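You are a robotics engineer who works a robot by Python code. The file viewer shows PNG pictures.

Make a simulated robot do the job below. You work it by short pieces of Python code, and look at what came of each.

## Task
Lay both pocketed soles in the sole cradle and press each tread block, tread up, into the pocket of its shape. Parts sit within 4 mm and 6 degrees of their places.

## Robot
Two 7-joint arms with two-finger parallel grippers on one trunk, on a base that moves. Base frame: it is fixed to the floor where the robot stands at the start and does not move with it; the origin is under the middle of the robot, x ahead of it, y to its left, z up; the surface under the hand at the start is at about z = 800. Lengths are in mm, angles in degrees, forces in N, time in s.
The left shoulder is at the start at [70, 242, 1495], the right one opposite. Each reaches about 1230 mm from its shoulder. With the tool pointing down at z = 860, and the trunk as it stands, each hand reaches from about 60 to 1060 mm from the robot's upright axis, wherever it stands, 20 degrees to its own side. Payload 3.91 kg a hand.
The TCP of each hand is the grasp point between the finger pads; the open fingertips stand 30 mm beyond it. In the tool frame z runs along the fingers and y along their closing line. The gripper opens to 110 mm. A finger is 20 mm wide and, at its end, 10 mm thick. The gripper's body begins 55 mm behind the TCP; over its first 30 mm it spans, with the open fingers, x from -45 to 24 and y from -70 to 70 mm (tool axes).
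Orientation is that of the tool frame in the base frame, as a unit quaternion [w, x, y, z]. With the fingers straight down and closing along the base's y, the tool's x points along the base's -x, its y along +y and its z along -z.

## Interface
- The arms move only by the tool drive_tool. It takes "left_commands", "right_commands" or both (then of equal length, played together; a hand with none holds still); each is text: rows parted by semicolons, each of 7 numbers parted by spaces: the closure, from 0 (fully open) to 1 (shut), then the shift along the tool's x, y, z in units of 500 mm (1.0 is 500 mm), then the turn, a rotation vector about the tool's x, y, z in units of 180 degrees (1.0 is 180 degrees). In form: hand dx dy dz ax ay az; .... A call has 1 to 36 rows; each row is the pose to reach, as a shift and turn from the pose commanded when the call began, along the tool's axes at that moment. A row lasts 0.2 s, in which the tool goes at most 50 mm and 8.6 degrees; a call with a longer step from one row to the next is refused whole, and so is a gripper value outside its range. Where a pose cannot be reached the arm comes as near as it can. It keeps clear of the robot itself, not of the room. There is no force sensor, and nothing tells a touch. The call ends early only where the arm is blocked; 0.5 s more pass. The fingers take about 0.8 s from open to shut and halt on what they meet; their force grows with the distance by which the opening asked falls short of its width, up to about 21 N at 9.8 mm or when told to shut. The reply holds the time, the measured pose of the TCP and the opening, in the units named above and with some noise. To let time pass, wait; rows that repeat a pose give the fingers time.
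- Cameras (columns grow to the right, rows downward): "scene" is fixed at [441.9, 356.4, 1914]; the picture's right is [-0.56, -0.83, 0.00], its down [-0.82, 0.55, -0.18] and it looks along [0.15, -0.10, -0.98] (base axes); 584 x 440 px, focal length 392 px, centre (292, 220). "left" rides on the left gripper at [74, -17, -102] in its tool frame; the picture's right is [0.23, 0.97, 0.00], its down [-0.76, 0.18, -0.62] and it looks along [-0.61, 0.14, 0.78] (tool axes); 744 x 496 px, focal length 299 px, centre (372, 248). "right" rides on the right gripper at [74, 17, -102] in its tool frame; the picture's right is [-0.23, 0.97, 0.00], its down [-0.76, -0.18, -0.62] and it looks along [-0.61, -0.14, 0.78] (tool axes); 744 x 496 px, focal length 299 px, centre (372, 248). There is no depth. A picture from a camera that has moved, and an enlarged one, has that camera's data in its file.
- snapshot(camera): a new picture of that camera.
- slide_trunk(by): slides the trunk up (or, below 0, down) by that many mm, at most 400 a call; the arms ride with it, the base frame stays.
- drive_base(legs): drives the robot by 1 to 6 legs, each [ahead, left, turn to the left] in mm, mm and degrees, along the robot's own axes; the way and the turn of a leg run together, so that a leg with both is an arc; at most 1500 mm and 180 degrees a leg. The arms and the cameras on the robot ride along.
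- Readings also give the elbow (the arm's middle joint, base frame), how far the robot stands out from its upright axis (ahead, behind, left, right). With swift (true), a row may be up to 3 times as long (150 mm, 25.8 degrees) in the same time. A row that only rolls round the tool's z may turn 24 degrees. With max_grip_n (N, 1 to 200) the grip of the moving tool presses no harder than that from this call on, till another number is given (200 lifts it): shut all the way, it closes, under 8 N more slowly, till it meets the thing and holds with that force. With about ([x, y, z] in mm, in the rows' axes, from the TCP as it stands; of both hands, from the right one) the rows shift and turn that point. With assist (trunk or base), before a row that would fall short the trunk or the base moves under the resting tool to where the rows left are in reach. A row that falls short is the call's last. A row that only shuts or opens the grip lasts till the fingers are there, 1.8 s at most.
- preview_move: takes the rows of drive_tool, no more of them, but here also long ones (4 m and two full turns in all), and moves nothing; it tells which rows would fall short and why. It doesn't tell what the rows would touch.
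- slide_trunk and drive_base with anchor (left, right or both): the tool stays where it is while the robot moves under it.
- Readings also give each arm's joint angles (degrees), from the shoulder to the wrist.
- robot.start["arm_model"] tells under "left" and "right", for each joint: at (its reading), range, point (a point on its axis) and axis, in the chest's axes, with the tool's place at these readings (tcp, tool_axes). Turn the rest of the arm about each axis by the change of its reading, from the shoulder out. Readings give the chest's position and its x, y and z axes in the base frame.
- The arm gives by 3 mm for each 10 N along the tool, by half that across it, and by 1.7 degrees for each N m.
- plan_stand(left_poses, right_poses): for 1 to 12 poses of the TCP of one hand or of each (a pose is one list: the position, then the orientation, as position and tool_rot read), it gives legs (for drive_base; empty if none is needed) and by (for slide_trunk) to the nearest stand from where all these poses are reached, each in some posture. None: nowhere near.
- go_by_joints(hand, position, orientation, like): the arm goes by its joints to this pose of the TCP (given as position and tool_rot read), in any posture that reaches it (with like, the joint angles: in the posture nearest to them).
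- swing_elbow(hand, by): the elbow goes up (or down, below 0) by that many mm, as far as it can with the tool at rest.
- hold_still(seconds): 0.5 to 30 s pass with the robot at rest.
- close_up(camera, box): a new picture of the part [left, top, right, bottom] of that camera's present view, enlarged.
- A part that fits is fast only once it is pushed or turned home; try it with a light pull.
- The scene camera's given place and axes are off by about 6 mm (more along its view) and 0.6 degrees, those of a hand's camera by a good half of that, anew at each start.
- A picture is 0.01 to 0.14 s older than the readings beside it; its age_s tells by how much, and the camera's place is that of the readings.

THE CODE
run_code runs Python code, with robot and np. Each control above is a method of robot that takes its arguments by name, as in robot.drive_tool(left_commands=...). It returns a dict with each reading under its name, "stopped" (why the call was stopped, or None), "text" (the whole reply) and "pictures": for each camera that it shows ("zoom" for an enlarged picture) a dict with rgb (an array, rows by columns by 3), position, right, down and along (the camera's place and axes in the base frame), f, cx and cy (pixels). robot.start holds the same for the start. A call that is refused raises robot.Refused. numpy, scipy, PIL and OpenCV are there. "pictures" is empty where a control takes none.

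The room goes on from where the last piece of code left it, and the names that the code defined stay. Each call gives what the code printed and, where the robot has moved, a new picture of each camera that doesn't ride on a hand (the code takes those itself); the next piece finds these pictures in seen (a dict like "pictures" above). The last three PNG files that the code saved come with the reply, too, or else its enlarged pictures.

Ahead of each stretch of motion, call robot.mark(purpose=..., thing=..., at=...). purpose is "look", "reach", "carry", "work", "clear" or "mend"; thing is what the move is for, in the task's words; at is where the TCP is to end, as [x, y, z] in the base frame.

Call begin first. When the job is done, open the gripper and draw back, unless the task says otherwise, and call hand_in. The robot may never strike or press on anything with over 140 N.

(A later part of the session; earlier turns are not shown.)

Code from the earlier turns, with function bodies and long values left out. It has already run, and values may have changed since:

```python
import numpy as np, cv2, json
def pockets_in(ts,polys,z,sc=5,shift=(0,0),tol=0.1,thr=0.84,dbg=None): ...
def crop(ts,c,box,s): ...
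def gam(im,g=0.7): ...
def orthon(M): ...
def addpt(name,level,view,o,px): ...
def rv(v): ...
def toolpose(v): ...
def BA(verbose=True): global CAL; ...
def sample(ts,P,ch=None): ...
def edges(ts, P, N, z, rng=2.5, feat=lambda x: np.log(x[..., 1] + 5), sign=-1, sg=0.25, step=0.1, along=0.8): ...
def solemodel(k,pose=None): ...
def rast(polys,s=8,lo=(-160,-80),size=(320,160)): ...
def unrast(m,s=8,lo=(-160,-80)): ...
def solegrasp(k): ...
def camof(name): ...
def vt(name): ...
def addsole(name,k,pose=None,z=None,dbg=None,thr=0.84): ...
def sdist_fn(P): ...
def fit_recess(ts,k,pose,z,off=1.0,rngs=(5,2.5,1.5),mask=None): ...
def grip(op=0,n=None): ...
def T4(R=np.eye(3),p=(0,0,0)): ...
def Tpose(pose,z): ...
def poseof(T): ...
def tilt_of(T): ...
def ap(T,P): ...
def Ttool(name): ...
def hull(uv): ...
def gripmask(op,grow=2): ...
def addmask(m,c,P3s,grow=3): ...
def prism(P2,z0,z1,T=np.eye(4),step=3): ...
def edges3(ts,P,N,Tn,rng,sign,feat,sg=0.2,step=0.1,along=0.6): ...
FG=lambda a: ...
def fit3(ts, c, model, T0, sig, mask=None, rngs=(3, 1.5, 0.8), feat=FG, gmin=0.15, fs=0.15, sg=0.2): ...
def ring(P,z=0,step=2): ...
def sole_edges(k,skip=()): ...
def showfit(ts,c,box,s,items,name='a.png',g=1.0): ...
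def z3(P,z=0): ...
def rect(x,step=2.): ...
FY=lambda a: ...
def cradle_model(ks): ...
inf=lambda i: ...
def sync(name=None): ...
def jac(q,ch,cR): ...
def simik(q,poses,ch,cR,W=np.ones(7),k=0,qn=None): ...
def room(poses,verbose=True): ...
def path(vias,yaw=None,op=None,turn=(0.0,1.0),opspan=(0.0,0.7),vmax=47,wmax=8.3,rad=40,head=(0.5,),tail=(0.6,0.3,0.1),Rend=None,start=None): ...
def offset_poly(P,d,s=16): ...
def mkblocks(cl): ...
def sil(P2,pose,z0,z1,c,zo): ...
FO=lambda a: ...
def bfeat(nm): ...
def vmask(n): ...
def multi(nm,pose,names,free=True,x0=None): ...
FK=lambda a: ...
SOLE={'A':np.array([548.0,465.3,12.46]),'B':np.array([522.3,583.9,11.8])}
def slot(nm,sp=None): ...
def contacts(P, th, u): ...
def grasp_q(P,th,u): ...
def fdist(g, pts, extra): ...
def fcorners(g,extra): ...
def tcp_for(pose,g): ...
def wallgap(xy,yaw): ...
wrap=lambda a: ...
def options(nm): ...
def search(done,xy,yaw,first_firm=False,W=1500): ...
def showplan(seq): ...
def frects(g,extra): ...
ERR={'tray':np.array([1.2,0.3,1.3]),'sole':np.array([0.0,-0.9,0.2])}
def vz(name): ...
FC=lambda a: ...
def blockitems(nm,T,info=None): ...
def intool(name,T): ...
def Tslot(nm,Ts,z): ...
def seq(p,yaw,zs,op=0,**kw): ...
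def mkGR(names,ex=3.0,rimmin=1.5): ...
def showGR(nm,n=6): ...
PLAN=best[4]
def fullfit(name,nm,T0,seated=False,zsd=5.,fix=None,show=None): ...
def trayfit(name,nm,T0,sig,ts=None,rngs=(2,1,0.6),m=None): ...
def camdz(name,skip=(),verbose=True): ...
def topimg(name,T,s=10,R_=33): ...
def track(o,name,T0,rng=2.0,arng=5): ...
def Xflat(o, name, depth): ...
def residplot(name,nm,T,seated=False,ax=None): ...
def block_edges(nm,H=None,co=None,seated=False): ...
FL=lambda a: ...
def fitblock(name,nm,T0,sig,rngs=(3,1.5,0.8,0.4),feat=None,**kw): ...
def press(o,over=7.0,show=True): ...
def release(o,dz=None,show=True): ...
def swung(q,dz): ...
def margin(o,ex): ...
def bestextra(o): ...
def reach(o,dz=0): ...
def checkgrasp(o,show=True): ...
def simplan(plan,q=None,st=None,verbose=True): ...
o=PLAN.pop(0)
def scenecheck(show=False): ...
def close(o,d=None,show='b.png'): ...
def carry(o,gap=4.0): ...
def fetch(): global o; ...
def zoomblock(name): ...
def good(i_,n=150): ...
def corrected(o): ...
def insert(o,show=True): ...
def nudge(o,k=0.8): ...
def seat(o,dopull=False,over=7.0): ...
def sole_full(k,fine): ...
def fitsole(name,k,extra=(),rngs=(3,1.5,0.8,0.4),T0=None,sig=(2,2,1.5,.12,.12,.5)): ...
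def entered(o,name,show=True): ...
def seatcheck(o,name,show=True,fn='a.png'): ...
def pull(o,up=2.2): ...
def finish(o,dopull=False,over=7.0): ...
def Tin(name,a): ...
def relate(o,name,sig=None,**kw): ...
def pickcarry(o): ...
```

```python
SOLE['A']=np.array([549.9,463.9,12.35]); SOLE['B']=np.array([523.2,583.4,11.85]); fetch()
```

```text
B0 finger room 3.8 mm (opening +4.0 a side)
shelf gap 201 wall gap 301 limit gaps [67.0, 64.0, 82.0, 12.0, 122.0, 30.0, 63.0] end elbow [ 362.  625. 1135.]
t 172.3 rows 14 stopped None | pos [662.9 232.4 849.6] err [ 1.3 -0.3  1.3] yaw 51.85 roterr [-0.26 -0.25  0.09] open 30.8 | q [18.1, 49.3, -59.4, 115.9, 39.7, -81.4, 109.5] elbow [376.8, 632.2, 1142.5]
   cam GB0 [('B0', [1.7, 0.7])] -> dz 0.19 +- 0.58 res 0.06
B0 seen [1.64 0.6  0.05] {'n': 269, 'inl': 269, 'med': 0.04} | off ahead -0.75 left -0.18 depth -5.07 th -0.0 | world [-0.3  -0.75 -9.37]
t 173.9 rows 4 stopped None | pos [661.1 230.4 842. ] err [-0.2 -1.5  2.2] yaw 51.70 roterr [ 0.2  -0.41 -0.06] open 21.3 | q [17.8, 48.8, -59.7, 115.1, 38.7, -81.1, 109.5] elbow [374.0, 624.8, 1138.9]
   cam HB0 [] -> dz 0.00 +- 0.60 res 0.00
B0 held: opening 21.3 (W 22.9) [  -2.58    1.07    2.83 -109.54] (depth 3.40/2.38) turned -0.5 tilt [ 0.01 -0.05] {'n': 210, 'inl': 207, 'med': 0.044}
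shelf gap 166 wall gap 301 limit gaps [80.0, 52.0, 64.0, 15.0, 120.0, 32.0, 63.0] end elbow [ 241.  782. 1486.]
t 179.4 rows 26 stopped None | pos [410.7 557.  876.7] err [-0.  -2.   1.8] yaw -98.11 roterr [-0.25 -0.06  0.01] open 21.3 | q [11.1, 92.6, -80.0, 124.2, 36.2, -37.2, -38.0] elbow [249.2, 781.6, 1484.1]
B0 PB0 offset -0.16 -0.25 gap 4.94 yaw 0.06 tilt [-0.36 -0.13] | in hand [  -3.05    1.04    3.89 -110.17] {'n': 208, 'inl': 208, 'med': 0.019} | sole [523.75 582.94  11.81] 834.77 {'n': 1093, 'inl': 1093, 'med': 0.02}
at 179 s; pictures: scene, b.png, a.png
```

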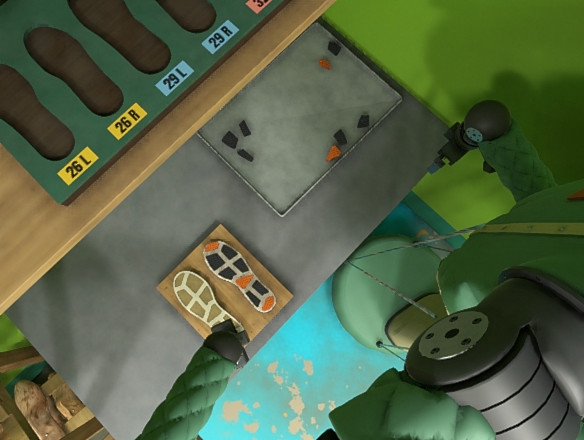

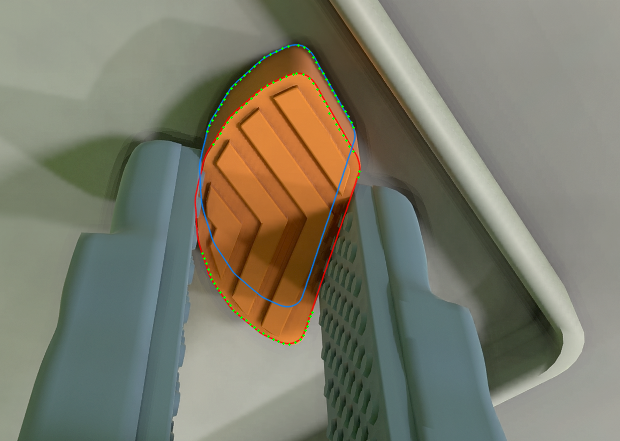

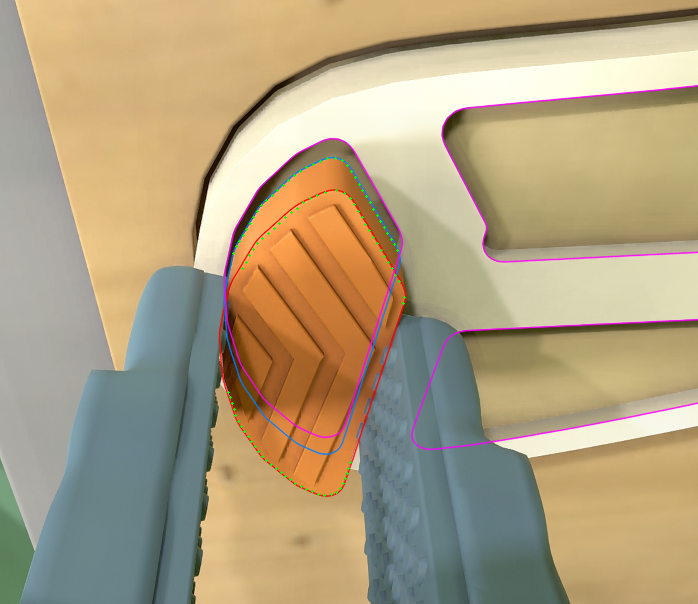

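```python
seat(o); bad=scenecheck()
```

```text
t 180.5 rows 4 stopped None | pos [411.5 556.5 870.4] err [ 0.7 -2.6  3.5] yaw -98.11 roterr [-0.26 -0.23  0.07] open 21.3 | q [11.0, 91.9, -80.0, 123.4, 36.1, -37.0, -38.1] elbow [253.0, 783.6, 1480.4]
B0 entered: xy [ 0.76 -0.44] depth 1.34 yaw -0.17 tilt [-0.44  0.25] | in hand [  -2.94    1.11    3.88 -109.97] {'n': 133, 'inl': 133, 'med': 0.025} | moved minus commanded [ 0.87 -0.03  1.67] | sole [523.56 582.89  11.97] 834.63 {'n': 1046, 'inl': 1046, 'med': 0.018}
t 181.4 rows 3 stopped None | pos [409.6 557.  865.7] err [-0.7 -2.3  6.8] yaw -97.95 roterr [ 0.55 -0.28  0.23] open 21.8 | q [10.8, 91.4, -80.0, 123.1, 34.9, -37.6, -36.9] elbow [250.5, 785.7, 1474.0]
B0 JB0 in pocket: xy [ 0.06 -0.2 ] depth 4.08 yaw -0.13 tilt [-0.01  0.2 ] | in hand [  -3.08    1.04    4.72 -109.71] {'n': 137, 'inl': 137, 'med': 0.026} | sole [522.82 583.14  11.82] 834.6 {'n': 1055, 'inl': 1055, 'med': 0.018}
   depth by travel 4.95, give [ 0.62 -0.47  6.04] = 20 N, tips above sole 1.97
t 182.3 rows 3 stopped None | pos [411.7 557.5 865.9] err [ 1.4 -1.8  1.4] yaw -97.87 roterr [ 0.32 -0.02  0.32] open 27.4 | q [10.8, 91.3, -79.9, 123.1, 35.3, -37.7, -37.1] elbow [251.0, 783.4, 1474.3]
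B0 LB0 in pocket: xy [-0.03 -0.16] depth 4.05 yaw -0.06 tilt [-0.01  0.13] | in hand [  -2.46    0.      6.27 -109.64] {'n': 206, 'inl': 206, 'med': 0.018} | sole [523.47 582.72  11.67] 835.37 {'n': 1068, 'inl': 1068, 'med': 0.022}
   depth by travel 6.45, give [ 1.76  0.08 -1.  ] = -3 N, tips above sole 0.47
tray check: all as mapped
at 182 s; pictures: scene, a.png
```

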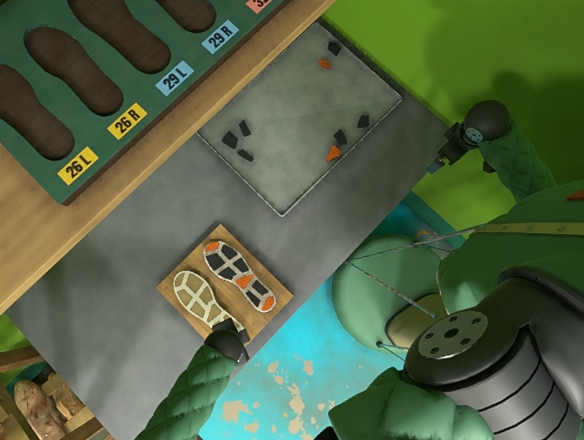

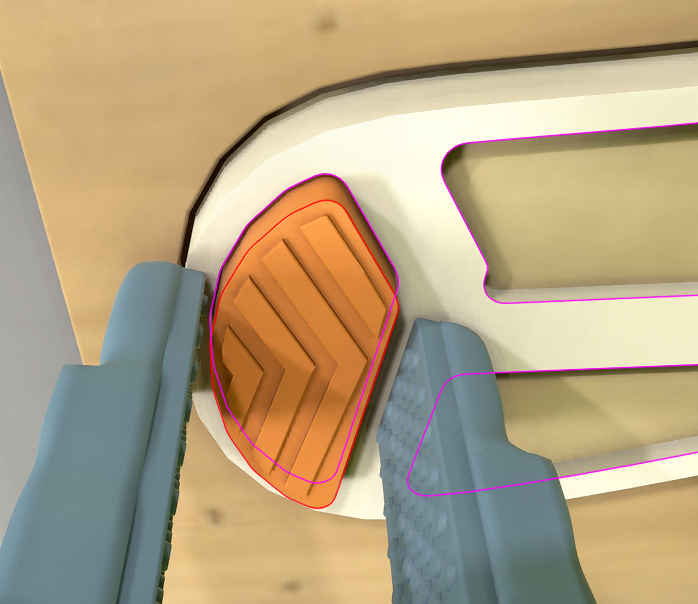

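```python
fetch()
```

```text
B1 finger room 6.0 mm (opening +6.0 a side)
shelf gap 123 wall gap 101 limit gaps [77.0, 54.0, 67.0, 18.0, 109.0, 38.0, 61.0] end elbow [ 501.  603. 1193.]
t 186.3 rows 18 stopped None | pos [839.5 263.6 839.4] err [0.9 0.3 0.6] yaw -160.08 roterr [-0.04  0.23  0.1 ] open 31.3 | q [42.2, 46.1, -76.0, 95.9, 54.8, -72.6, -108.8] elbow [515.7, 606.5, 1204.4]
   cam GB1 [('B6', [1.2, 1.1]), ('B2', [1.1, 1.2]), ('B1', [1.2, 1.0])] -> dz -0.21 +- 0.33 res 0.07
B1 seen [1.11 1.13 0.14] {'n': 208, 'inl': 193, 'med': 0.037} | off ahead 0.23 left 0.61 depth 4.25 th -0.1 | world [-0.01 -0.65 -0.05]
t 187.1 rows 1 stopped None | pos [839.  262.5 841.6] err [ 0.4 -0.8  2.8] yaw -160.08 roterr [-0.15  0.21  0.1 ] open 18.1 | q [42.2, 46.2, -75.9, 96.0, 54.8, -72.6, -108.8] elbow [515.3, 607.0, 1205.6]
   cam HB1 [('B6', [1.0, -0.0]), ('B2', [1.1, -0.4])] -> dz 0.40 +- 0.45 res 0.10
B1 held: opening 18.1 (W 19.7) [ 1.53 -0.35  3.57  0.15] (depth 4.25/2.98) turned -0.3 tilt [ 0.13 -0.07] {'n': 155, 'inl': 154, 'med': 0.049}
shelf gap 114 wall gap 101 limit gaps [67.0, 54.0, 71.0, 18.0, 108.0, 38.0, 63.0] end elbow [ 251.  782. 1469.]
t 193.2 rows 28 stopped None | pos [451.8 548.3 876.2] err [-0.5 -2.4  1.3] yaw 11.82 roterr [ 0.01 -0.11 -0.04] open 18.1 | q [-1.3, 90.2, -62.7, 122.9, 41.6, -40.9, 67.9] elbow [257.2, 782.8, 1462.6]
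B1 PB1 offset -0.06 -0.67 gap 3.40 yaw -0.30 tilt [ 0.32 -0.09] | in hand [ 1.64 -0.3   3.43  0.23] {'n': 155, 'inl': 155, 'med': 0.033} | sole [523.5  582.52  11.82] 835.16 {'n': 300, 'inl': 300, 'med': 0.024}
at 193 s; pictures: scene, b.png, a.png
```

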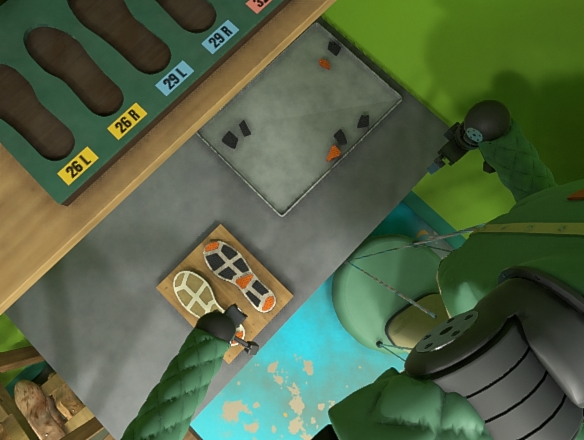

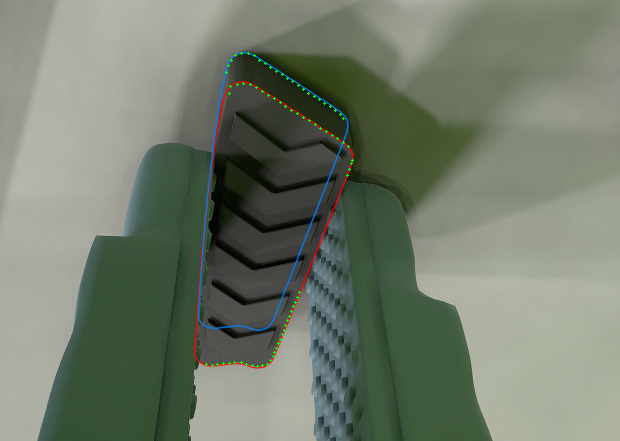

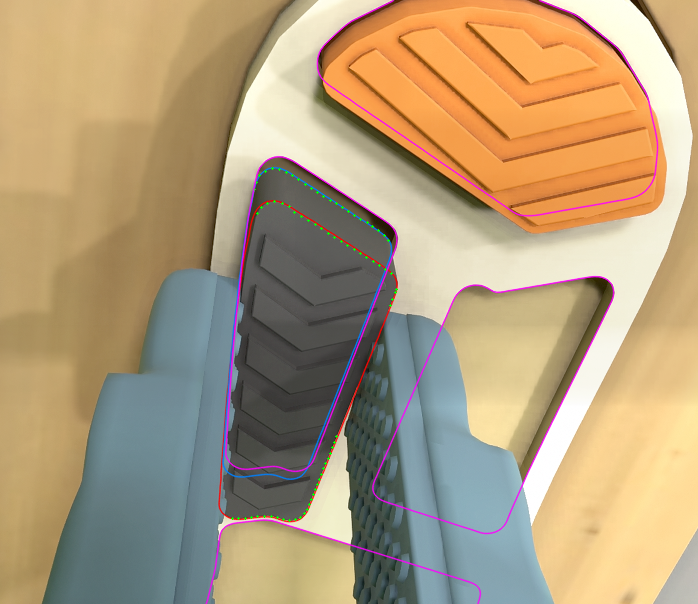

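```python
seat(o); bad=scenecheck()
```

```text
t 194.4 rows 4 stopped None | pos [452.3 550.1 870.4] err [-0.  -1.   1.9] yaw 12.29 roterr [-0.11 -0.01  0.13] open 18.1 | q [-1.4, 89.6, -62.7, 122.2, 41.6, -40.8, 68.1] elbow [258.6, 781.9, 1461.1]
B1 entered: xy [0.33 0.25] depth 2.48 yaw -0.12 tilt [-0.13 -0.16] | in hand [ 1.64 -0.21  3.43  0.55] {'n': 106, 'inl': 106, 'med': 0.033} | moved minus commanded [0.26 0.55 0.52] | sole [523.6  583.51  11.8 ] 835.26 {'n': 313, 'inl': 313, 'med': 0.025}
t 195.0 rows 3 stopped None | pos [451.9 549.4 868.6] err [-0.2 -1.5  8.1] yaw 12.29 roterr [0.33 0.15 0.13] open 18.1 | q [-1.4, 89.2, -62.6, 121.9, 41.6, -41.3, 67.9] elbow [256.9, 782.7, 1455.7]
B1 JB1 in pocket: xy [-0.03 -0.03] depth 3.79 yaw -0.03 tilt [-0.09  0.  ] | in hand [ 1.39 -0.25  4.04  0.42] {'n': 105, 'inl': 105, 'med': 0.014} | sole [523.15 583.23  11.77] 835.16 {'n': 308, 'inl': 308, 'med': 0.022}
   depth by travel 4.40, give [0.54 0.25 6.6 ] = 22 N, tips above sole 2.97
t 196.1 rows 3 stopped None | pos [452.2 548.8 867.3] err [ 0.1 -2.1  0.7] yaw 12.17 roterr [ 0.14 -0.22  0.02] open 22.8 | q [-1.5, 89.3, -62.7, 122.1, 41.1, -41.0, 68.4] elbow [256.9, 782.7, 1455.7]
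B1 LB1 in pocket: xy [ 0.03 -0.01] depth 3.87 yaw -0.04 tilt [-0.07  0.  ] | in hand [1.69 0.47 4.22 0.36] {'n': 143, 'inl': 143, 'med': 0.015} | sole [523.67 583.25  11.86] 834.38 {'n': 341, 'inl': 341, 'med': 0.021}
   depth by travel 4.65, give [ 0.29 -0.36  0.24] = 1 N, tips above sole 2.71
tray check: all as mapped
at 196 s; pictures: scene, a.png
```

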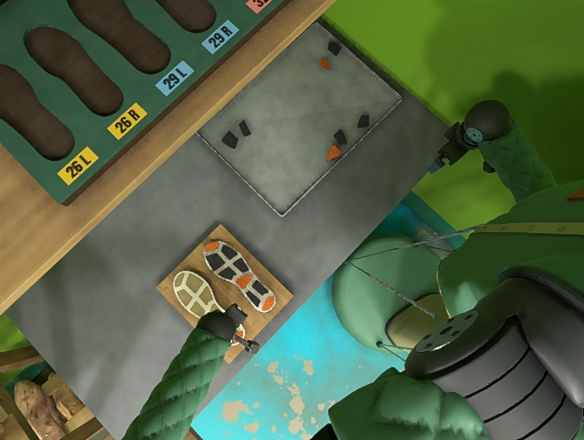

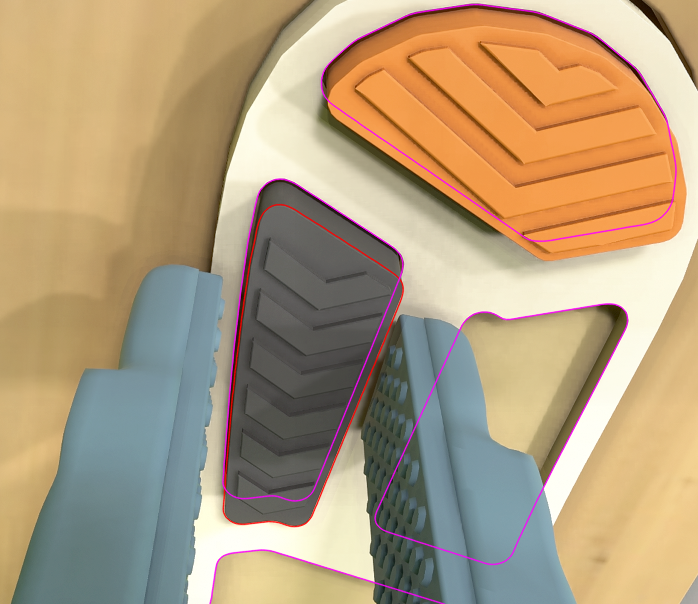

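```python
fetch()
```

```text
B7 finger room 5.4 mm (opening +5.5 a side)
shelf gap 176 wall gap 164 limit gaps [65.0, 44.0, 85.0, 16.0, 120.0, 16.0, 48.0] end elbow [ 439.  405. 1023.]
t 200.8 rows 20 stopped None | pos [727.2  -9.1 840.7] err [ 1.  -1.7  1.9] yaw 64.84 roterr [-0.03  0.25 -0.02] open 58.0 | q [22.5, 21.8, -59.7, 101.9, 30.3, -94.3, 124.5] elbow [454.3, 412.5, 1027.6]
   cam GB7 [('B7', [1.0, 0.5])] -> dz 0.12 +- 0.57 res 0.04
B7 seen [1.01 0.44 0.14] {'n': 358, 'inl': 338, 'med': 0.069} | off ahead 0.22 left 0.50 depth 3.66 th -0.3 | world [-0.35  0.41 -0.64]
Traceback (most recent call last):
  File "code102", line 1, in <module>
    fetch()
    ~~~~~^^
  File "code81", line 29, in fetch
    o=PLAN[0]; o['dz']=0 if bestextra(o)[1]>=4.2 else 9.5; reach(o,dz=o['dz']); PLAN.pop(0); pickcarry(o)
                                                                                             ~~~~~~~~~^^^
  File "code94", line 4, in pickcarry
    T,a=checkgrasp(o,show=False); e=o['e']; assert good(o['ig'],200) and abs(o['eth'])<2.5,'block not as expected'
                                                   ^^^^^^^^^^^^^^^^^^^^^^^^^^^^^^^^^^^^^^^
AssertionError: block not as expected
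at 201 s; pictures: scene, 1899_zoom.png, 1900_zoom.png, 1901_zoom.png
```

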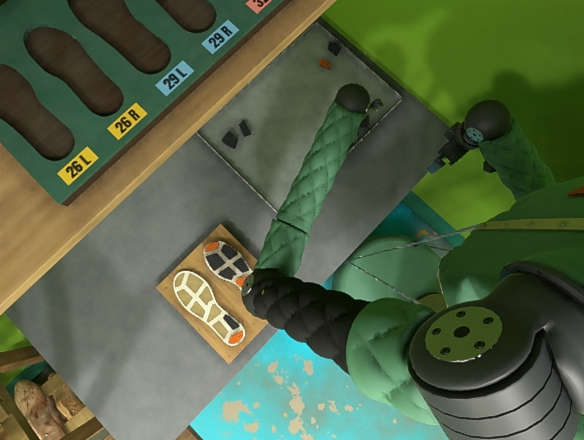

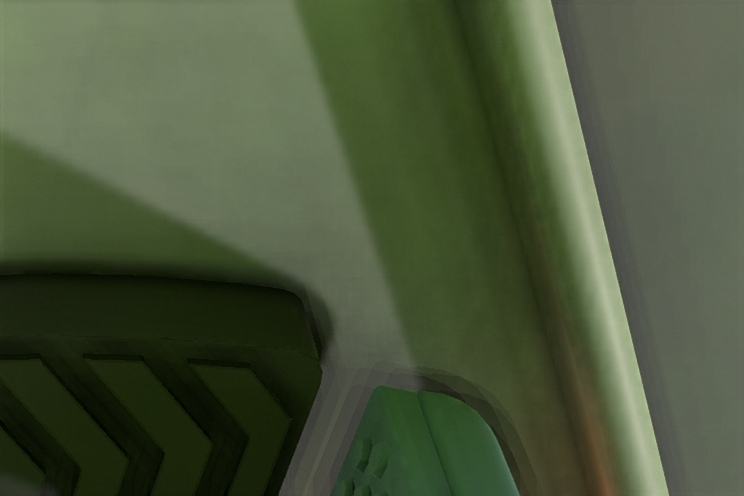

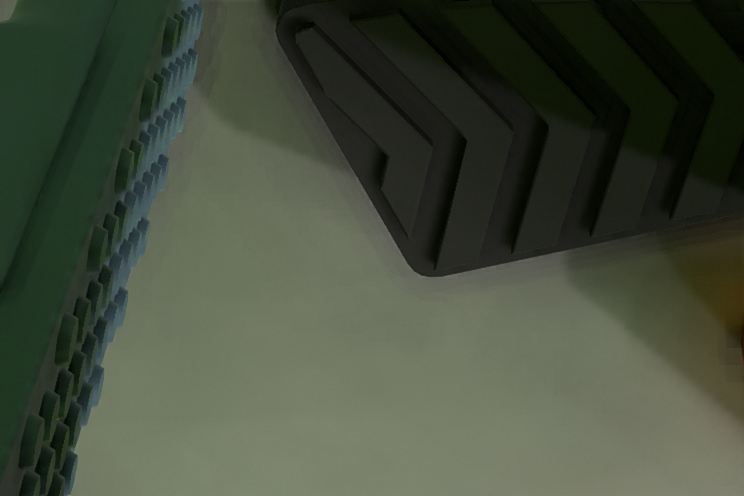

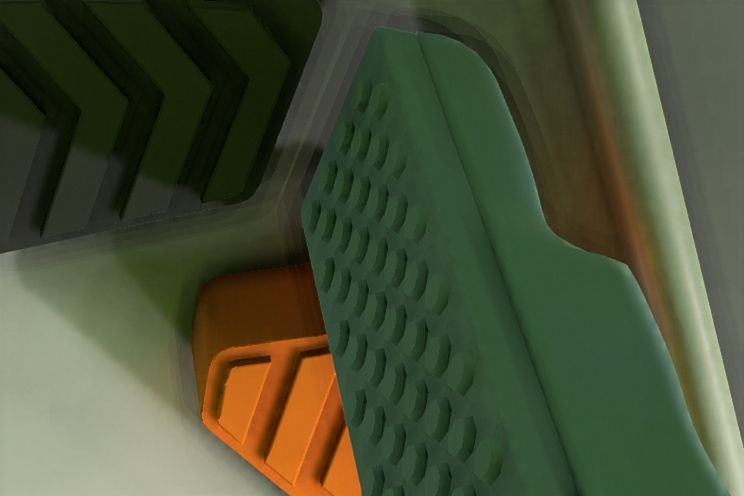

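```python
import inspect
T,a=checkgrasp(o,show=True)
```

```text
   cam GB7 [('B7', [1.0, 0.5])] -> dz 0.12 +- 0.57 res 0.04
B7 seen [1.01 0.44 0.14] {'n': 358, 'inl': 338, 'med': 0.069} | off ahead 0.22 left 0.50 depth 3.66 th -0.3 | world [-0.35  0.41 -0.64]
at 201 s; pictures: a.png
```

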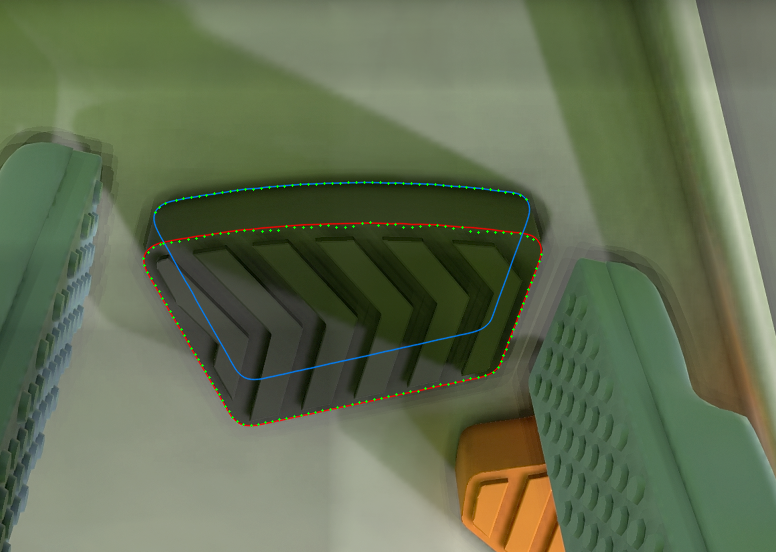

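```python
def good(i_,n=150): return i_['n']>=n and i_['inl']>0.85*i_['n'] and i_['med']<0.08
pickcarry(o)
```

```text
cam GB7 [('B7', [1.0, 0.5])] -> dz 0.12 +- 0.57 res 0.04
B7 seen [1.01 0.44 0.14] {'n': 358, 'inl': 338, 'med': 0.069} | off ahead 0.22 left 0.50 depth 3.66 th -0.3 | world [-0.35  0.41 -0.64]
t 202.0 rows 1 stopped None | pos [725.1  -8.9 840.3] err [-1.1 -1.5  1.5] yaw 64.84 roterr [-0.13 -0.22 -0.02] open 45.7 | q [22.4, 21.9, -59.7, 102.1, 29.9, -94.1, 124.5] elbow [453.0, 418.0, 1029.8]
   cam HB7 [] -> dz 0.00 +- 0.60 res 0.00
B7 held: opening 45.7 (W 47.0) [   3.37    1.66    3.93 -115.62] (depth 3.66/3.88) turned 0.4 tilt [ 0.06 -0.06] {'n': 303, 'inl': 286, 'med': 0.075}
shelf gap 114 wall gap 164 limit gaps [89.0, 45.0, 67.0, 23.0, 99.0, 17.0, 47.0] end elbow [ 274.  775. 1439.]
t 208.6 rows 28 stopped None | pos [581.8 622.2 875.2] err [ 1.  -1.8  1.4] yaw -103.65 roterr [-0.07  0.09  0.02] open 45.7 | q [27.1, 86.5, -78.1, 109.7, 63.4, -44.7, -69.5] elbow [280.3, 779.9, 1433.8]
B7 PB7 offset 1.86 -0.35 gap 4.68 yaw -0.12 tilt [-0.04 -0.05] | in hand [   3.04    1.75    4.54 -115.41] {'n': 302, 'inl': 302, 'med': 0.023} | sole [523.18 583.09  11.87] 834.41 {'n': 820, 'inl': 820, 'med': 0.033}
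at 209 s; pictures: scene, b.png, a.png
```

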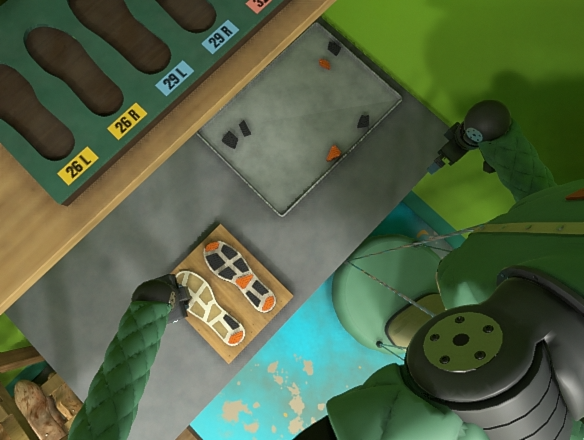

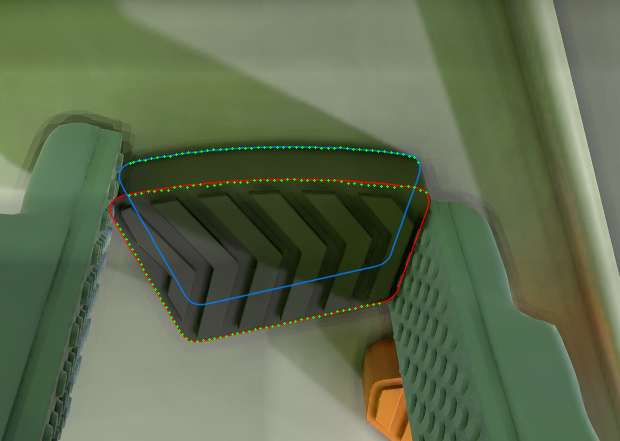

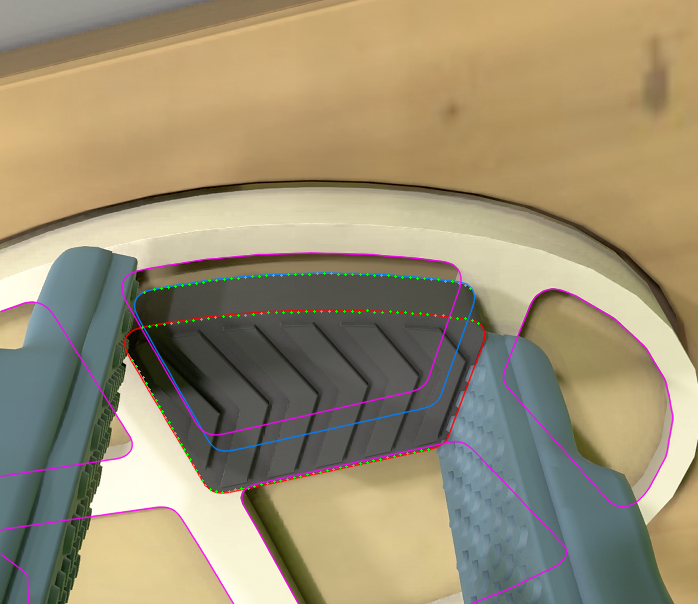

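```python
seat(o); bad=scenecheck()
```

```text
t 209.8 rows 4 stopped None | pos [580.4 622.8 868. ] err [ 0.9 -1.4  1.9] yaw -103.65 roterr [-0.07  0.09 -0.1 ] open 45.7 | q [26.7, 86.0, -78.3, 109.0, 63.0, -44.1, -69.4] elbow [279.3, 778.6, 1434.1]
B7 entered: xy [0.03 0.27] depth 3.62 yaw -0.21 tilt [ 0.25 -0.01] | in hand [   3.01    1.77    4.54 -115.32] {'n': 208, 'inl': 208, 'med': 0.047} | moved minus commanded [-0.51  0.39 -0.63] | sole [523.62 583.31  11.86] 835.06 {'n': 669, 'inl': 669, 'med': 0.028}
t 210.6 rows 3 stopped None | pos [580.4 622.4 867.7] err [ 0.9 -1.6  9.6] yaw -103.65 roterr [-0.02 -0.16 -0.1 ] open 45.7 | q [26.6, 85.8, -78.2, 108.7, 62.9, -43.9, -69.4] elbow [278.7, 777.7, 1427.9]
B7 JB7 in pocket: xy [0.02 0.  ] depth 3.80 yaw -0.21 tilt [0.04 0.09] | in hand [   2.99    1.75    4.56 -115.31] {'n': 208, 'inl': 208, 'med': 0.047} | sole [523.89 583.07  11.8 ] 835.09 {'n': 743, 'inl': 743, 'med': 0.026}
   depth by travel 3.82, give [-0.66  0.2   7.19] = 24 N, tips above sole 2.44
t 211.8 rows 3 stopped None | pos [580.6 623.8 865.7] err [ 1.1 -0.2  0.9] yaw -103.65 roterr [-0.09 -0.07 -0.1 ] open 50.6 | q [26.6, 85.9, -78.1, 108.9, 62.9, -44.0, -69.4] elbow [283.1, 779.4, 1430.8]
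B7 LB7 in pocket: xy [0.02 0.12] depth 3.65 yaw -0.29 tilt [-0.04 -0.04] | in hand [   2.94    1.27    5.12 -115.25] {'n': 259, 'inl': 259, 'med': 0.023} | sole [523.4  584.16  11.87] 834.09 {'n': 743, 'inl': 743, 'med': 0.027}
   depth by travel 4.23, give [-0.11  0.23  0.09] = 0 N, tips above sole 2.02
tray check: all as mapped
at 212 s; pictures: scene, a.png
```

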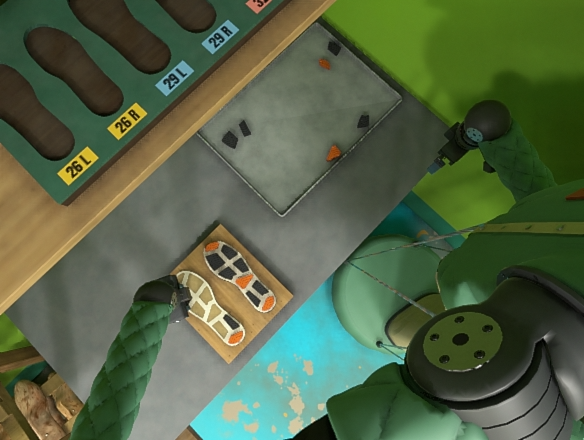

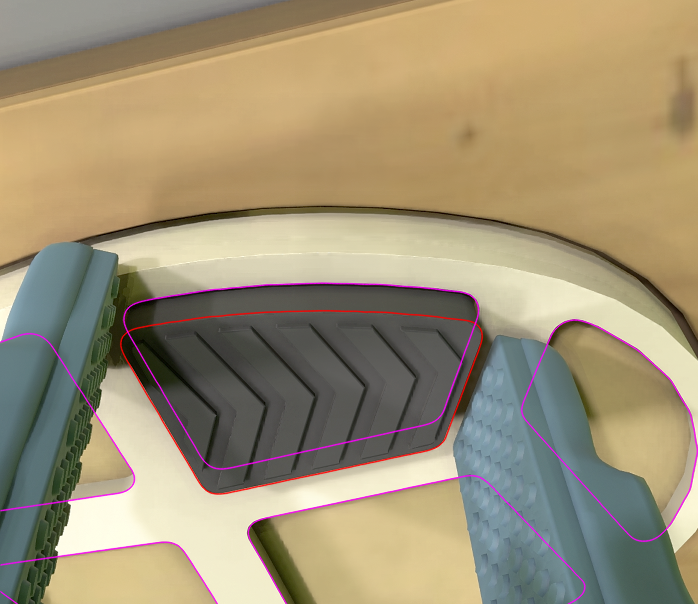

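```python
fetch()
```

```text
B8 finger room 6.0 mm (opening +6.0 a side)
shelf gap 112 wall gap 49 limit gaps [93.0, 32.0, 66.0, 29.0, 100.0, 33.0, 78.0] end elbow [ 662.  288. 1171.]
t 217.7 rows 25 stopped None | pos [ 954.  -100.7  839.1] err [ 1.1 -1.5  0.6] yaw -151.15 roterr [-0.11 -0.03  0.2 ] open 30.6 | q [52.8, 9.5, -82.8, 66.5, 55.4, -75.9, -92.2] elbow [672.7, 295.9, 1176.3]
   cam GB8 [('B8', [-0.2, 0.5]), ('B5', [-0.2, 0.1])] -> dz 0.28 +- 0.42 res 0.12
B8 seen [-0.11  0.6  -0.37] {'n': 200, 'inl': 200, 'med': 0.034} | off ahead 0.99 left -1.00 depth 5.03 th 0.5 | world [-1.35  0.4   0.73]
t 218.5 rows 1 stopped None | pos [ 954.2 -100.8  839.5] err [ 1.3 -1.6  1. ] yaw -151.18 roterr [0.   0.   0.17] open 17.2 | q [52.8, 9.4, -82.8, 66.4, 55.5, -76.0, -92.3] elbow [672.7, 295.9, 1176.3]
   cam HB8 [('B5', [-0.2, -0.0])] -> dz 0.02 +- 0.54 res 0.01
B8 held: opening 17.2 (W 18.7) [  4.56  -0.45   4.73 -62.98] (depth 5.03/4.37) turned 2.5 tilt [0.03 0.  ] {'n': 108, 'inl': 108, 'med': 0.04}
Traceback (most recent call last):
  File "code106", line 1, in <module>
    fetch()
    ~~~~~^^
  File "code81", line 29, in fetch
    o=PLAN[0]; o['dz']=0 if bestextra(o)[1]>=4.2 else 9.5; reach(o,dz=o['dz']); PLAN.pop(0); pickcarry(o)
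                                                                                             ~~~~~~~~~^^^
  File "code94", line 11, in pickcarry
    assert abs(last['left_opening']-o['g']['W'])<3 and good(i_,120),'grip not as expected'
           ^^^^^^^^^^^^^^^^^^^^^^^^^^^^^^^^^^^^^^^^^^^^^^^^^^^^^^^^
AssertionError: grip not as expected
at 219 s; pictures: scene, b.png
```

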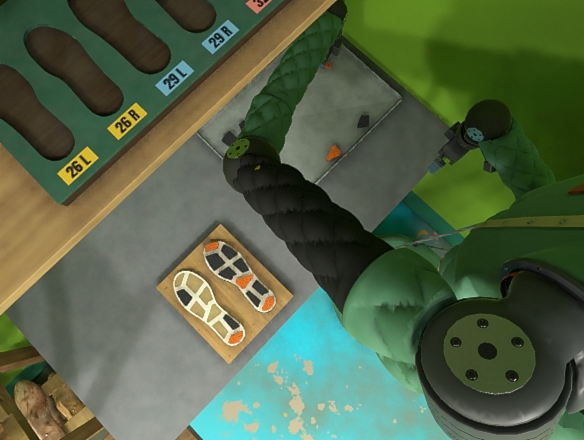

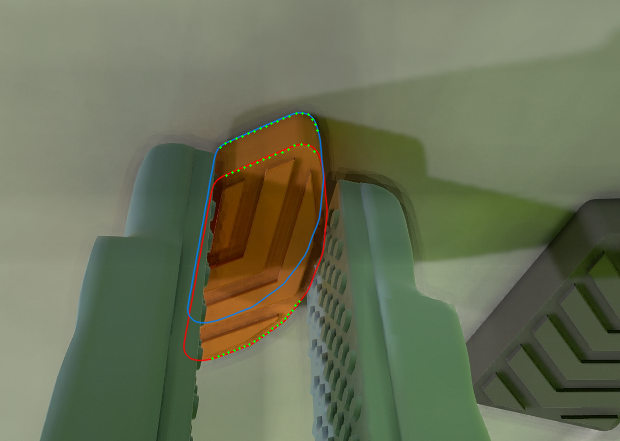

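```python
def restcarry(o):
    T=Ttool('H'+o['nm'])@o['X'] if 'X' in o else None
    T,i_=fitblock('H'+o['nm'],o['nm'],T,[1,1,0.6,.15,.15,2],rngs=(0.5,0.3,0.3)); o['X']=np.linalg.inv(Ttool('H'+o['nm']))@T
    print('in hand',np.round(intool('H'+o['nm'],T),2),inf(i_))
    assert good(i_,90)
    carry(o); d,dy=relate(o,'P'+o['nm'])
    if good(o['ib'],90) and good(o['isole'],150): ERR['sole']=ERR['sole']+0.3*(d-[0,0,4])
print(o.keys())
if 'X' in o: restcarry(o)
```

```text
dict_keys(['nm', 'g', 'pk', 'pl', 'y1', 'y2', 'wg', 'c', 'dz', 'sdG', 'Tg', 'ew', 'e', 'ig', 'eth', 'X'])
in hand [  4.4   -0.54   5.09 -62.78] {'n': 108, 'inl': 108, 'med': 0.025}
shelf gap 100 wall gap 49 limit gaps [87.0, 33.0, 65.0, 32.0, 97.0, 33.0, 80.0] end elbow [ 286.  769. 1409.]
t 224.5 rows 25 stopped None | pos [626.2 612.1 874.3] err [ 0.1 -1.4  1.2] yaw -51.08 roterr [ 0.26  0.   -0.14] open 17.2 | q [20.9, 82.7, -66.9, 107.0, 64.3, -49.8, -18.9] elbow [290.0, 773.1, 1404.3]
B8 PB8 offset -0.07 1.41 gap 4.78 yaw -0.38 tilt [0.29 0.11] | in hand [  4.24  -0.64   5.56 -62.66] {'n': 107, 'inl': 107, 'med': 0.043} | sole [523.5  582.76  11.88] 834.22 {'n': 658, 'inl': 658, 'med': 0.018}
at 225 s; pictures: scene, a.png
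```

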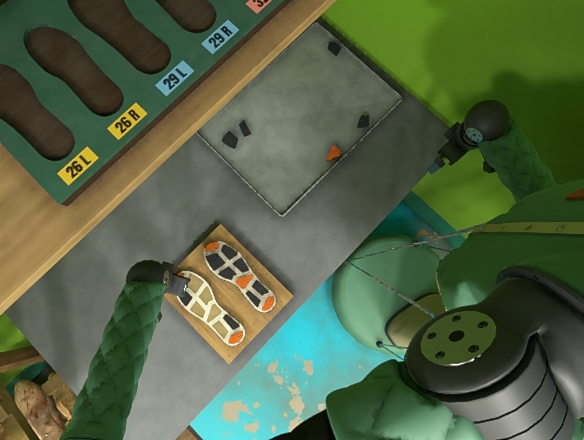

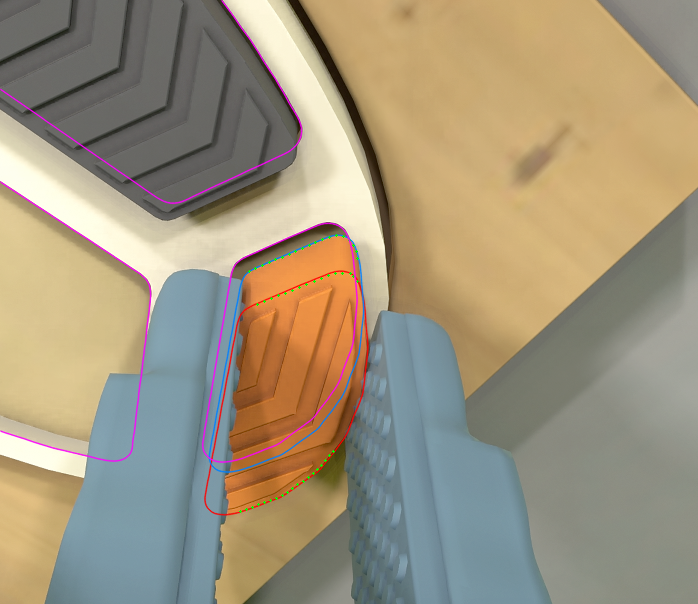

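```python
seat(o); bad=scenecheck()
```

```text
t 225.4 rows 4 stopped None | pos [625.9 613.  869. ] err [-0.2  0.4  3.7] yaw -50.57 roterr [ 0.31  0.11 -0.01] open 17.2 | q [20.7, 82.1, -66.9, 106.5, 64.2, -49.8, -18.5] elbow [293.8, 771.2, 1397.7]
B8 entered: xy [0.75 0.3 ] depth 0.86 yaw -0.19 tilt [ 0.39 -0.07] | in hand [  4.33  -0.69   5.56 -62.34] {'n': 69, 'inl': 69, 'med': 0.013} | moved minus commanded [0.74 0.06 2.14] | sole [522.8  584.24  11.73] 834.72 {'n': 626, 'inl': 626, 'med': 0.016}
Traceback (most recent call last):
  File "code108", line 1, in <module>
    seat(o); bad=scenecheck()
    ~~~~^^^
  File "code86", line 9, in seat
    dep,lag=insert(o); assert dep>0.9,'did not enter'
                              ^^^^^^^
AssertionError: did not enter
at 225 s; pictures: scene, a.png
```

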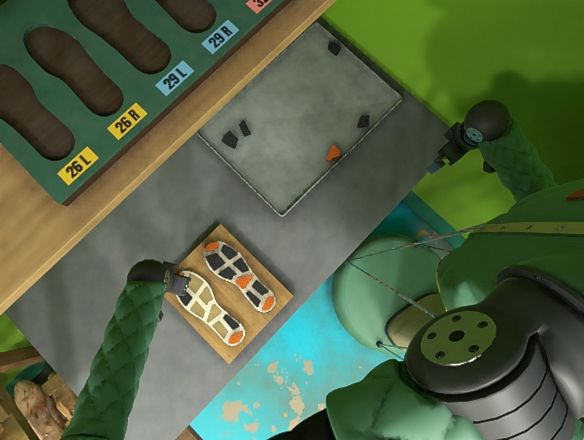

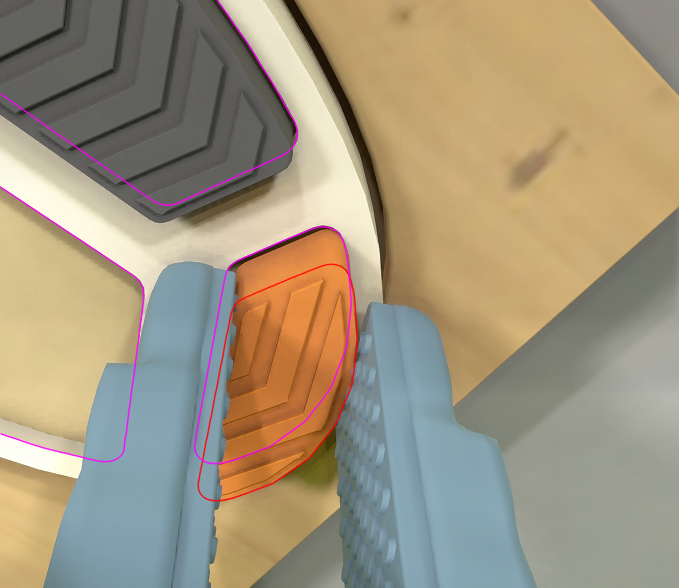

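```python
from PIL import Image
Image.new('RGB',(8,8)).save('a.png')
```

```text
at 225 s; pictures: a.png
```

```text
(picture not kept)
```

```python
dep,lag=nudge(o)
```

```text
t 226.4 rows 4 stopped None | pos [624.6 611.3 866.9] err [-1.  -1.   1.6] yaw -50.67 roterr [ 0.2   0.16 -0.11] open 17.2 | q [20.6, 82.0, -67.0, 106.3, 64.1, -49.6, -18.5] elbow [292.5, 773.2, 1399.0]
B8 entered: xy [0.09 0.54] depth 3.13 yaw -0.25 tilt [ 0.38 -0.11] | in hand [  4.32  -0.67   5.56 -62.31] {'n': 69, 'inl': 69, 'med': 0.014} | moved minus commanded [ 0.58  0.53 -0.13] | sole [521.97 582.73  11.76] 834.79 {'n': 630, 'inl': 630, 'med': 0.018}
at 226 s; pictures: scene, a.png
```

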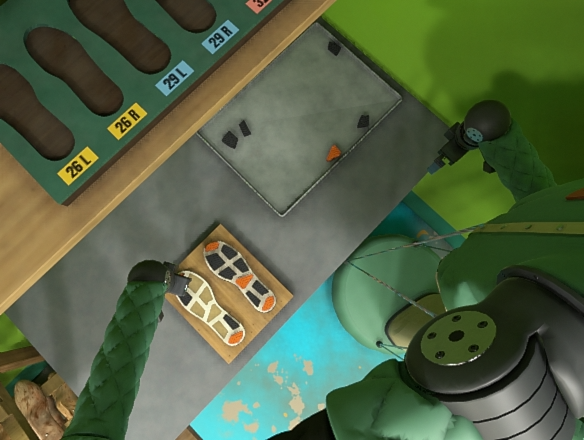

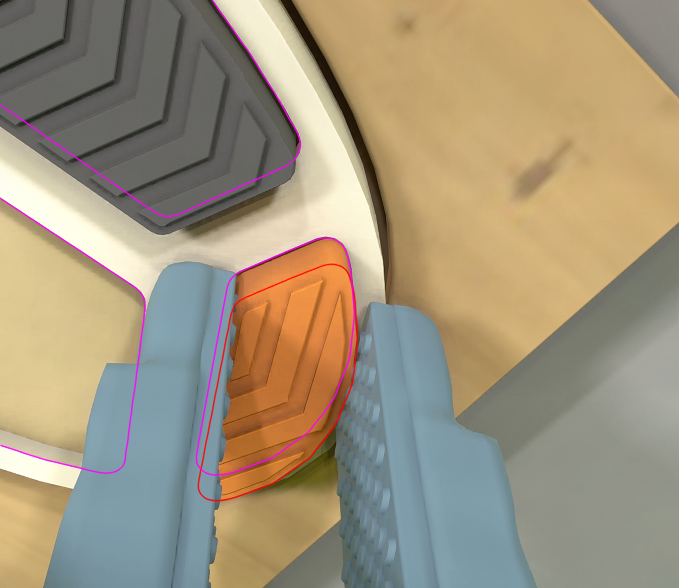

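```python
finish(o); bad=scenecheck()
```

```text
t 227.1 rows 3 stopped None | pos [625.9 611.1 866.1] err [ 0.3 -0.8  8.8] yaw -50.57 roterr [ 0.15  0.31 -0.01] open 17.2 | q [20.6, 81.7, -66.9, 105.9, 64.3, -49.7, -18.7] elbow [294.4, 775.1, 1394.2]
B8 JB8 in pocket: xy [ 0.02 -0.01] depth 3.59 yaw -0.30 tilt [ 0.03 -0.03] | in hand [  4.3   -0.75   5.7  -62.19] {'n': 70, 'inl': 70, 'med': 0.026} | sole [523.01 582.85  11.88] 834.49 {'n': 643, 'inl': 643, 'med': 0.02}
   depth by travel 3.73, give [0.6  0.31 7.27] = 24 N, tips above sole 1.52
t 228.3 rows 3 stopped None | pos [626.7 609.6 864.7] err [ 1.1 -2.3  0.6] yaw -50.67 roterr [-0.1  -0.21 -0.11] open 22.6 | q [20.4, 81.9, -66.9, 106.3, 64.0, -49.2, -18.4] elbow [292.1, 772.6, 1397.1]
B8 LB8 in pocket: xy [-0.02  0.12] depth 3.64 yaw 0.07 tilt [-0.07 -0.1 ] | in hand [  3.18   0.16   6.24 -62.56] {'n': 102, 'inl': 102, 'med': 0.032} | sole [523.91 583.08  11.72] 833.81 {'n': 619, 'inl': 619, 'med': 0.017}
   depth by travel 4.34, give [ 0.46 -0.94 -0.11] = -0 N, tips above sole 0.92
tray check: all as mapped
at 228 s; pictures: scene, a.png
```

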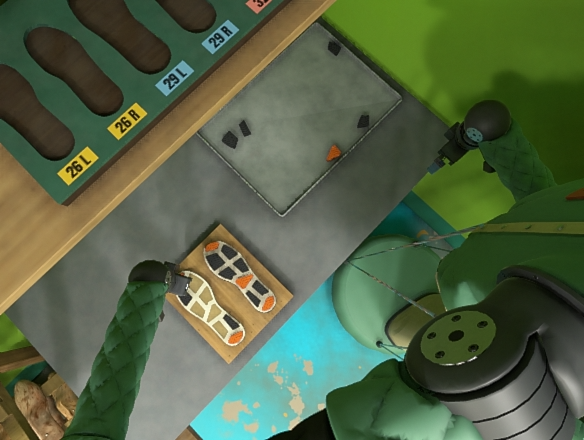

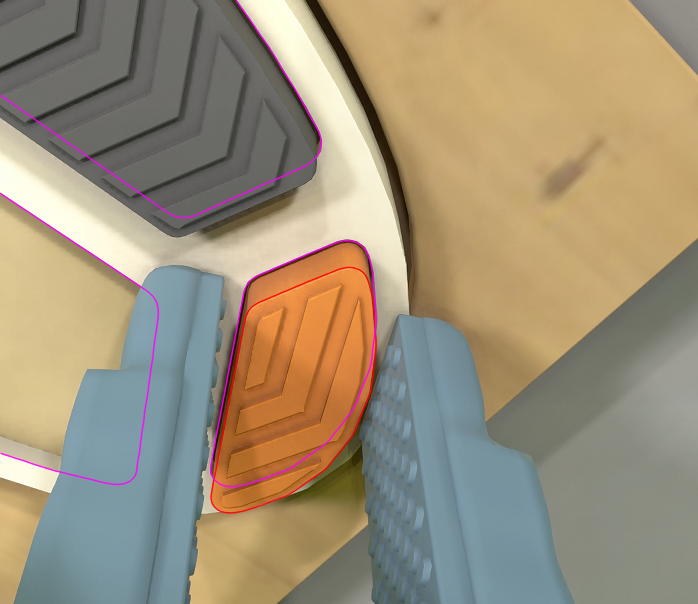

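```python
src=inspect.getsource(pickcarry).replace("good(i_,120)","good(i_,95)")
exec(src)
fetch()
```

```text
B6 finger room 6.0 mm (opening +6.0 a side)
shelf gap 106 wall gap 65 limit gaps [87.0, 64.0, 76.0, 35.0, 98.0, 38.0, 110.0] end elbow [ 529.  576. 1190.]
t 232.0 rows 17 stopped None | pos [901.4 270.  839.4] err [ 0.6 -1.7  0.6] yaw -105.69 roterr [-0.25 -0.05  0.29] open 68.5 | q [43.4, 42.4, -72.7, 87.8, 56.5, -73.3, -60.7] elbow [538.6, 581.1, 1194.4]
   cam GB6 [('B6', [1.0, 0.4]), ('B2', [1.0, 0.4])] -> dz -0.10 +- 0.44 res 0.03
B6 seen [0.99 0.32 0.17] {'n': 334, 'inl': 334, 'med': 0.035} | off ahead -0.43 left 0.41 depth 4.77 th -0.0 | world [0.51 0.3  0.47]
t 233.1 rows 1 stopped None | pos [900.4 270.  839.8] err [-0.4 -1.7  1. ] yaw -105.69 roterr [-0.25 -0.05  0.29] open 55.7 | q [43.4, 42.5, -72.6, 87.9, 56.6, -73.3, -60.8] elbow [538.5, 581.0, 1197.4]
   cam HB6 [('B2', [0.1, -0.7])] -> dz 0.18 +- 0.53 res 0.02
B6 held: opening 55.7 (W 56.8) [-4.24  0.4   4.63 64.19] (depth 4.77/4.51) turned -0.3 tilt [-0.09 -0.1 ] {'n': 313, 'inl': 313, 'med': 0.033}
shelf gap 118 wall gap 64 limit gaps [68.0, 63.0, 75.0, 30.0, 102.0, 37.0, 60.0] end elbow [ 264.  772. 1395.]
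t 239.1 rows 29 stopped None | pos [600.  581.7 875.6] err [-0.7 -1.7  2.2] yaw 75.94 roterr [-0.09 -0.07 -0.03] open 55.7 | q [0.3, 81.6, -46.5, 111.3, 59.6, -52.1, 111.6] elbow [264.5, 773.3, 1390.2]
B6 PB6 offset 0.14 -0.84 gap 4.09 yaw -0.21 tilt [-0.35 -0.37] | in hand [-4.16  0.38  4.59 64.24] {'n': 310, 'inl': 310, 'med': 0.015} | sole [523.33 583.44  11.9 ] 835.25 {'n': 986, 'inl': 986, 'med': 0.027}
at 239 s; pictures: scene, b.png, a.png
```

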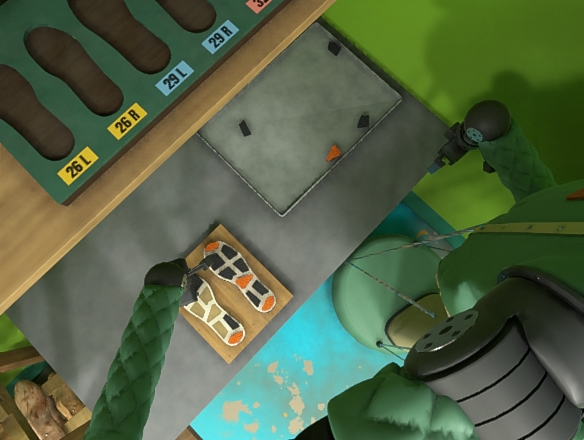

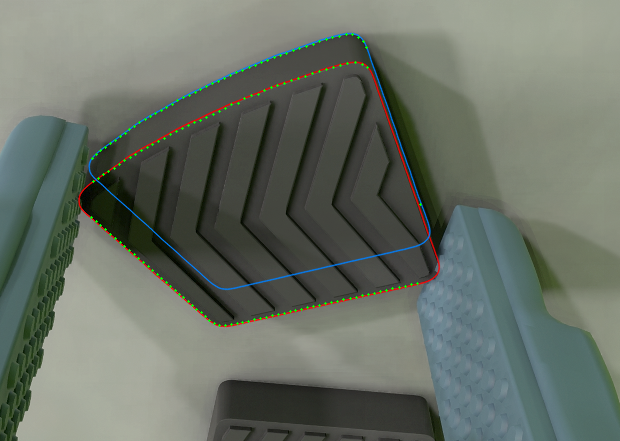

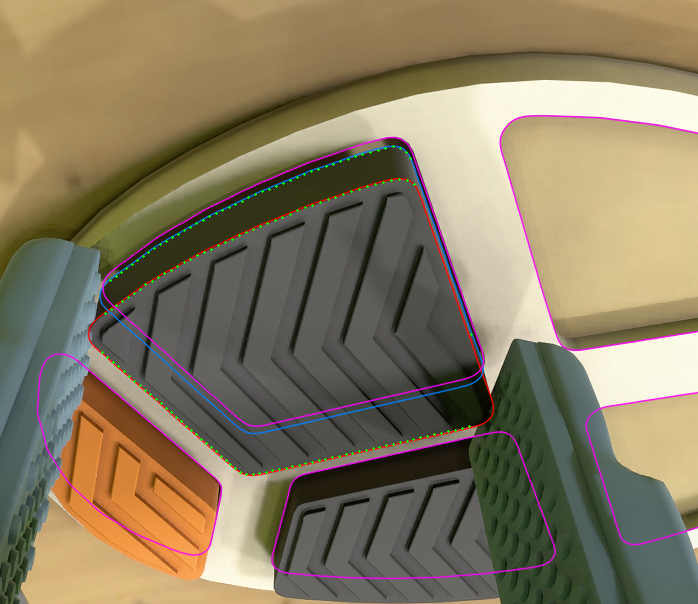

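```python
seat(o); bad=scenecheck()
```

```text
t 240.4 rows 4 stopped None | pos [600.2 583.  867.7] err [-0.4 -0.9  1.4] yaw 76.03 roterr [-0.09 -0.07 -0.15] open 55.7 | q [0.2, 81.0, -46.6, 110.6, 59.3, -52.0, 111.3] elbow [267.3, 773.3, 1383.2]
B6 entered: xy [ 0.24 -0.  ] depth 2.18 yaw -0.13 tilt [-0.29 -0.19] | in hand [-4.14  0.39  4.59 64.17] {'n': 214, 'inl': 214, 'med': 0.023} | moved minus commanded [0.2  0.33 0.83] | sole [523.28 583.88  11.92] 833.65 {'n': 1011, 'inl': 1010, 'med': 0.028}
t 241.3 rows 3 stopped None | pos [600.2 582.6 868.1] err [-0.3 -1.2  9.8] yaw 76.03 roterr [ 0.11  0.23 -0.15] open 55.7 | q [0.4, 80.6, -46.6, 110.2, 59.4, -52.6, 110.9] elbow [267.0, 771.9, 1381.3]
B6 JB6 in pocket: xy [-0.02  0.02] depth 3.86 yaw -0.17 tilt [-0.03 -0.13] | in hand [-4.05  0.39  4.45 64.16] {'n': 214, 'inl': 214, 'med': 0.013} | sole [523.39 583.64  11.89] 835.48 {'n': 1003, 'inl': 1002, 'med': 0.029}
   depth by travel 3.71, give [0.26 0.16 7.28] = 24 N, tips above sole 2.49
t 242.2 rows 3 stopped None | pos [600.5 581.8 865.4] err [ 0.  -2.   0.3] yaw 76.03 roterr [ 0.13  0.39 -0.15] open 60.6 | q [0.3, 80.7, -46.6, 110.5, 59.3, -52.6, 111.2] elbow [267.0, 771.9, 1381.3]
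B6 LB6 in pocket: xy [-0.01  0.  ] depth 3.82 yaw -0.17 tilt [-0.01 -0.09] | in hand [-3.43  0.87  5.52 64.16] {'n': 227, 'inl': 227, 'med': 0.013} | sole [523.31 583.76  11.83] 833.91 {'n': 1009, 'inl': 1007, 'med': 0.03}
   depth by travel 4.76, give [ 0.63 -0.55 -0.54] = -2 N, tips above sole 1.45
tray check: all as mapped
at 242 s; pictures: scene, a.png
```

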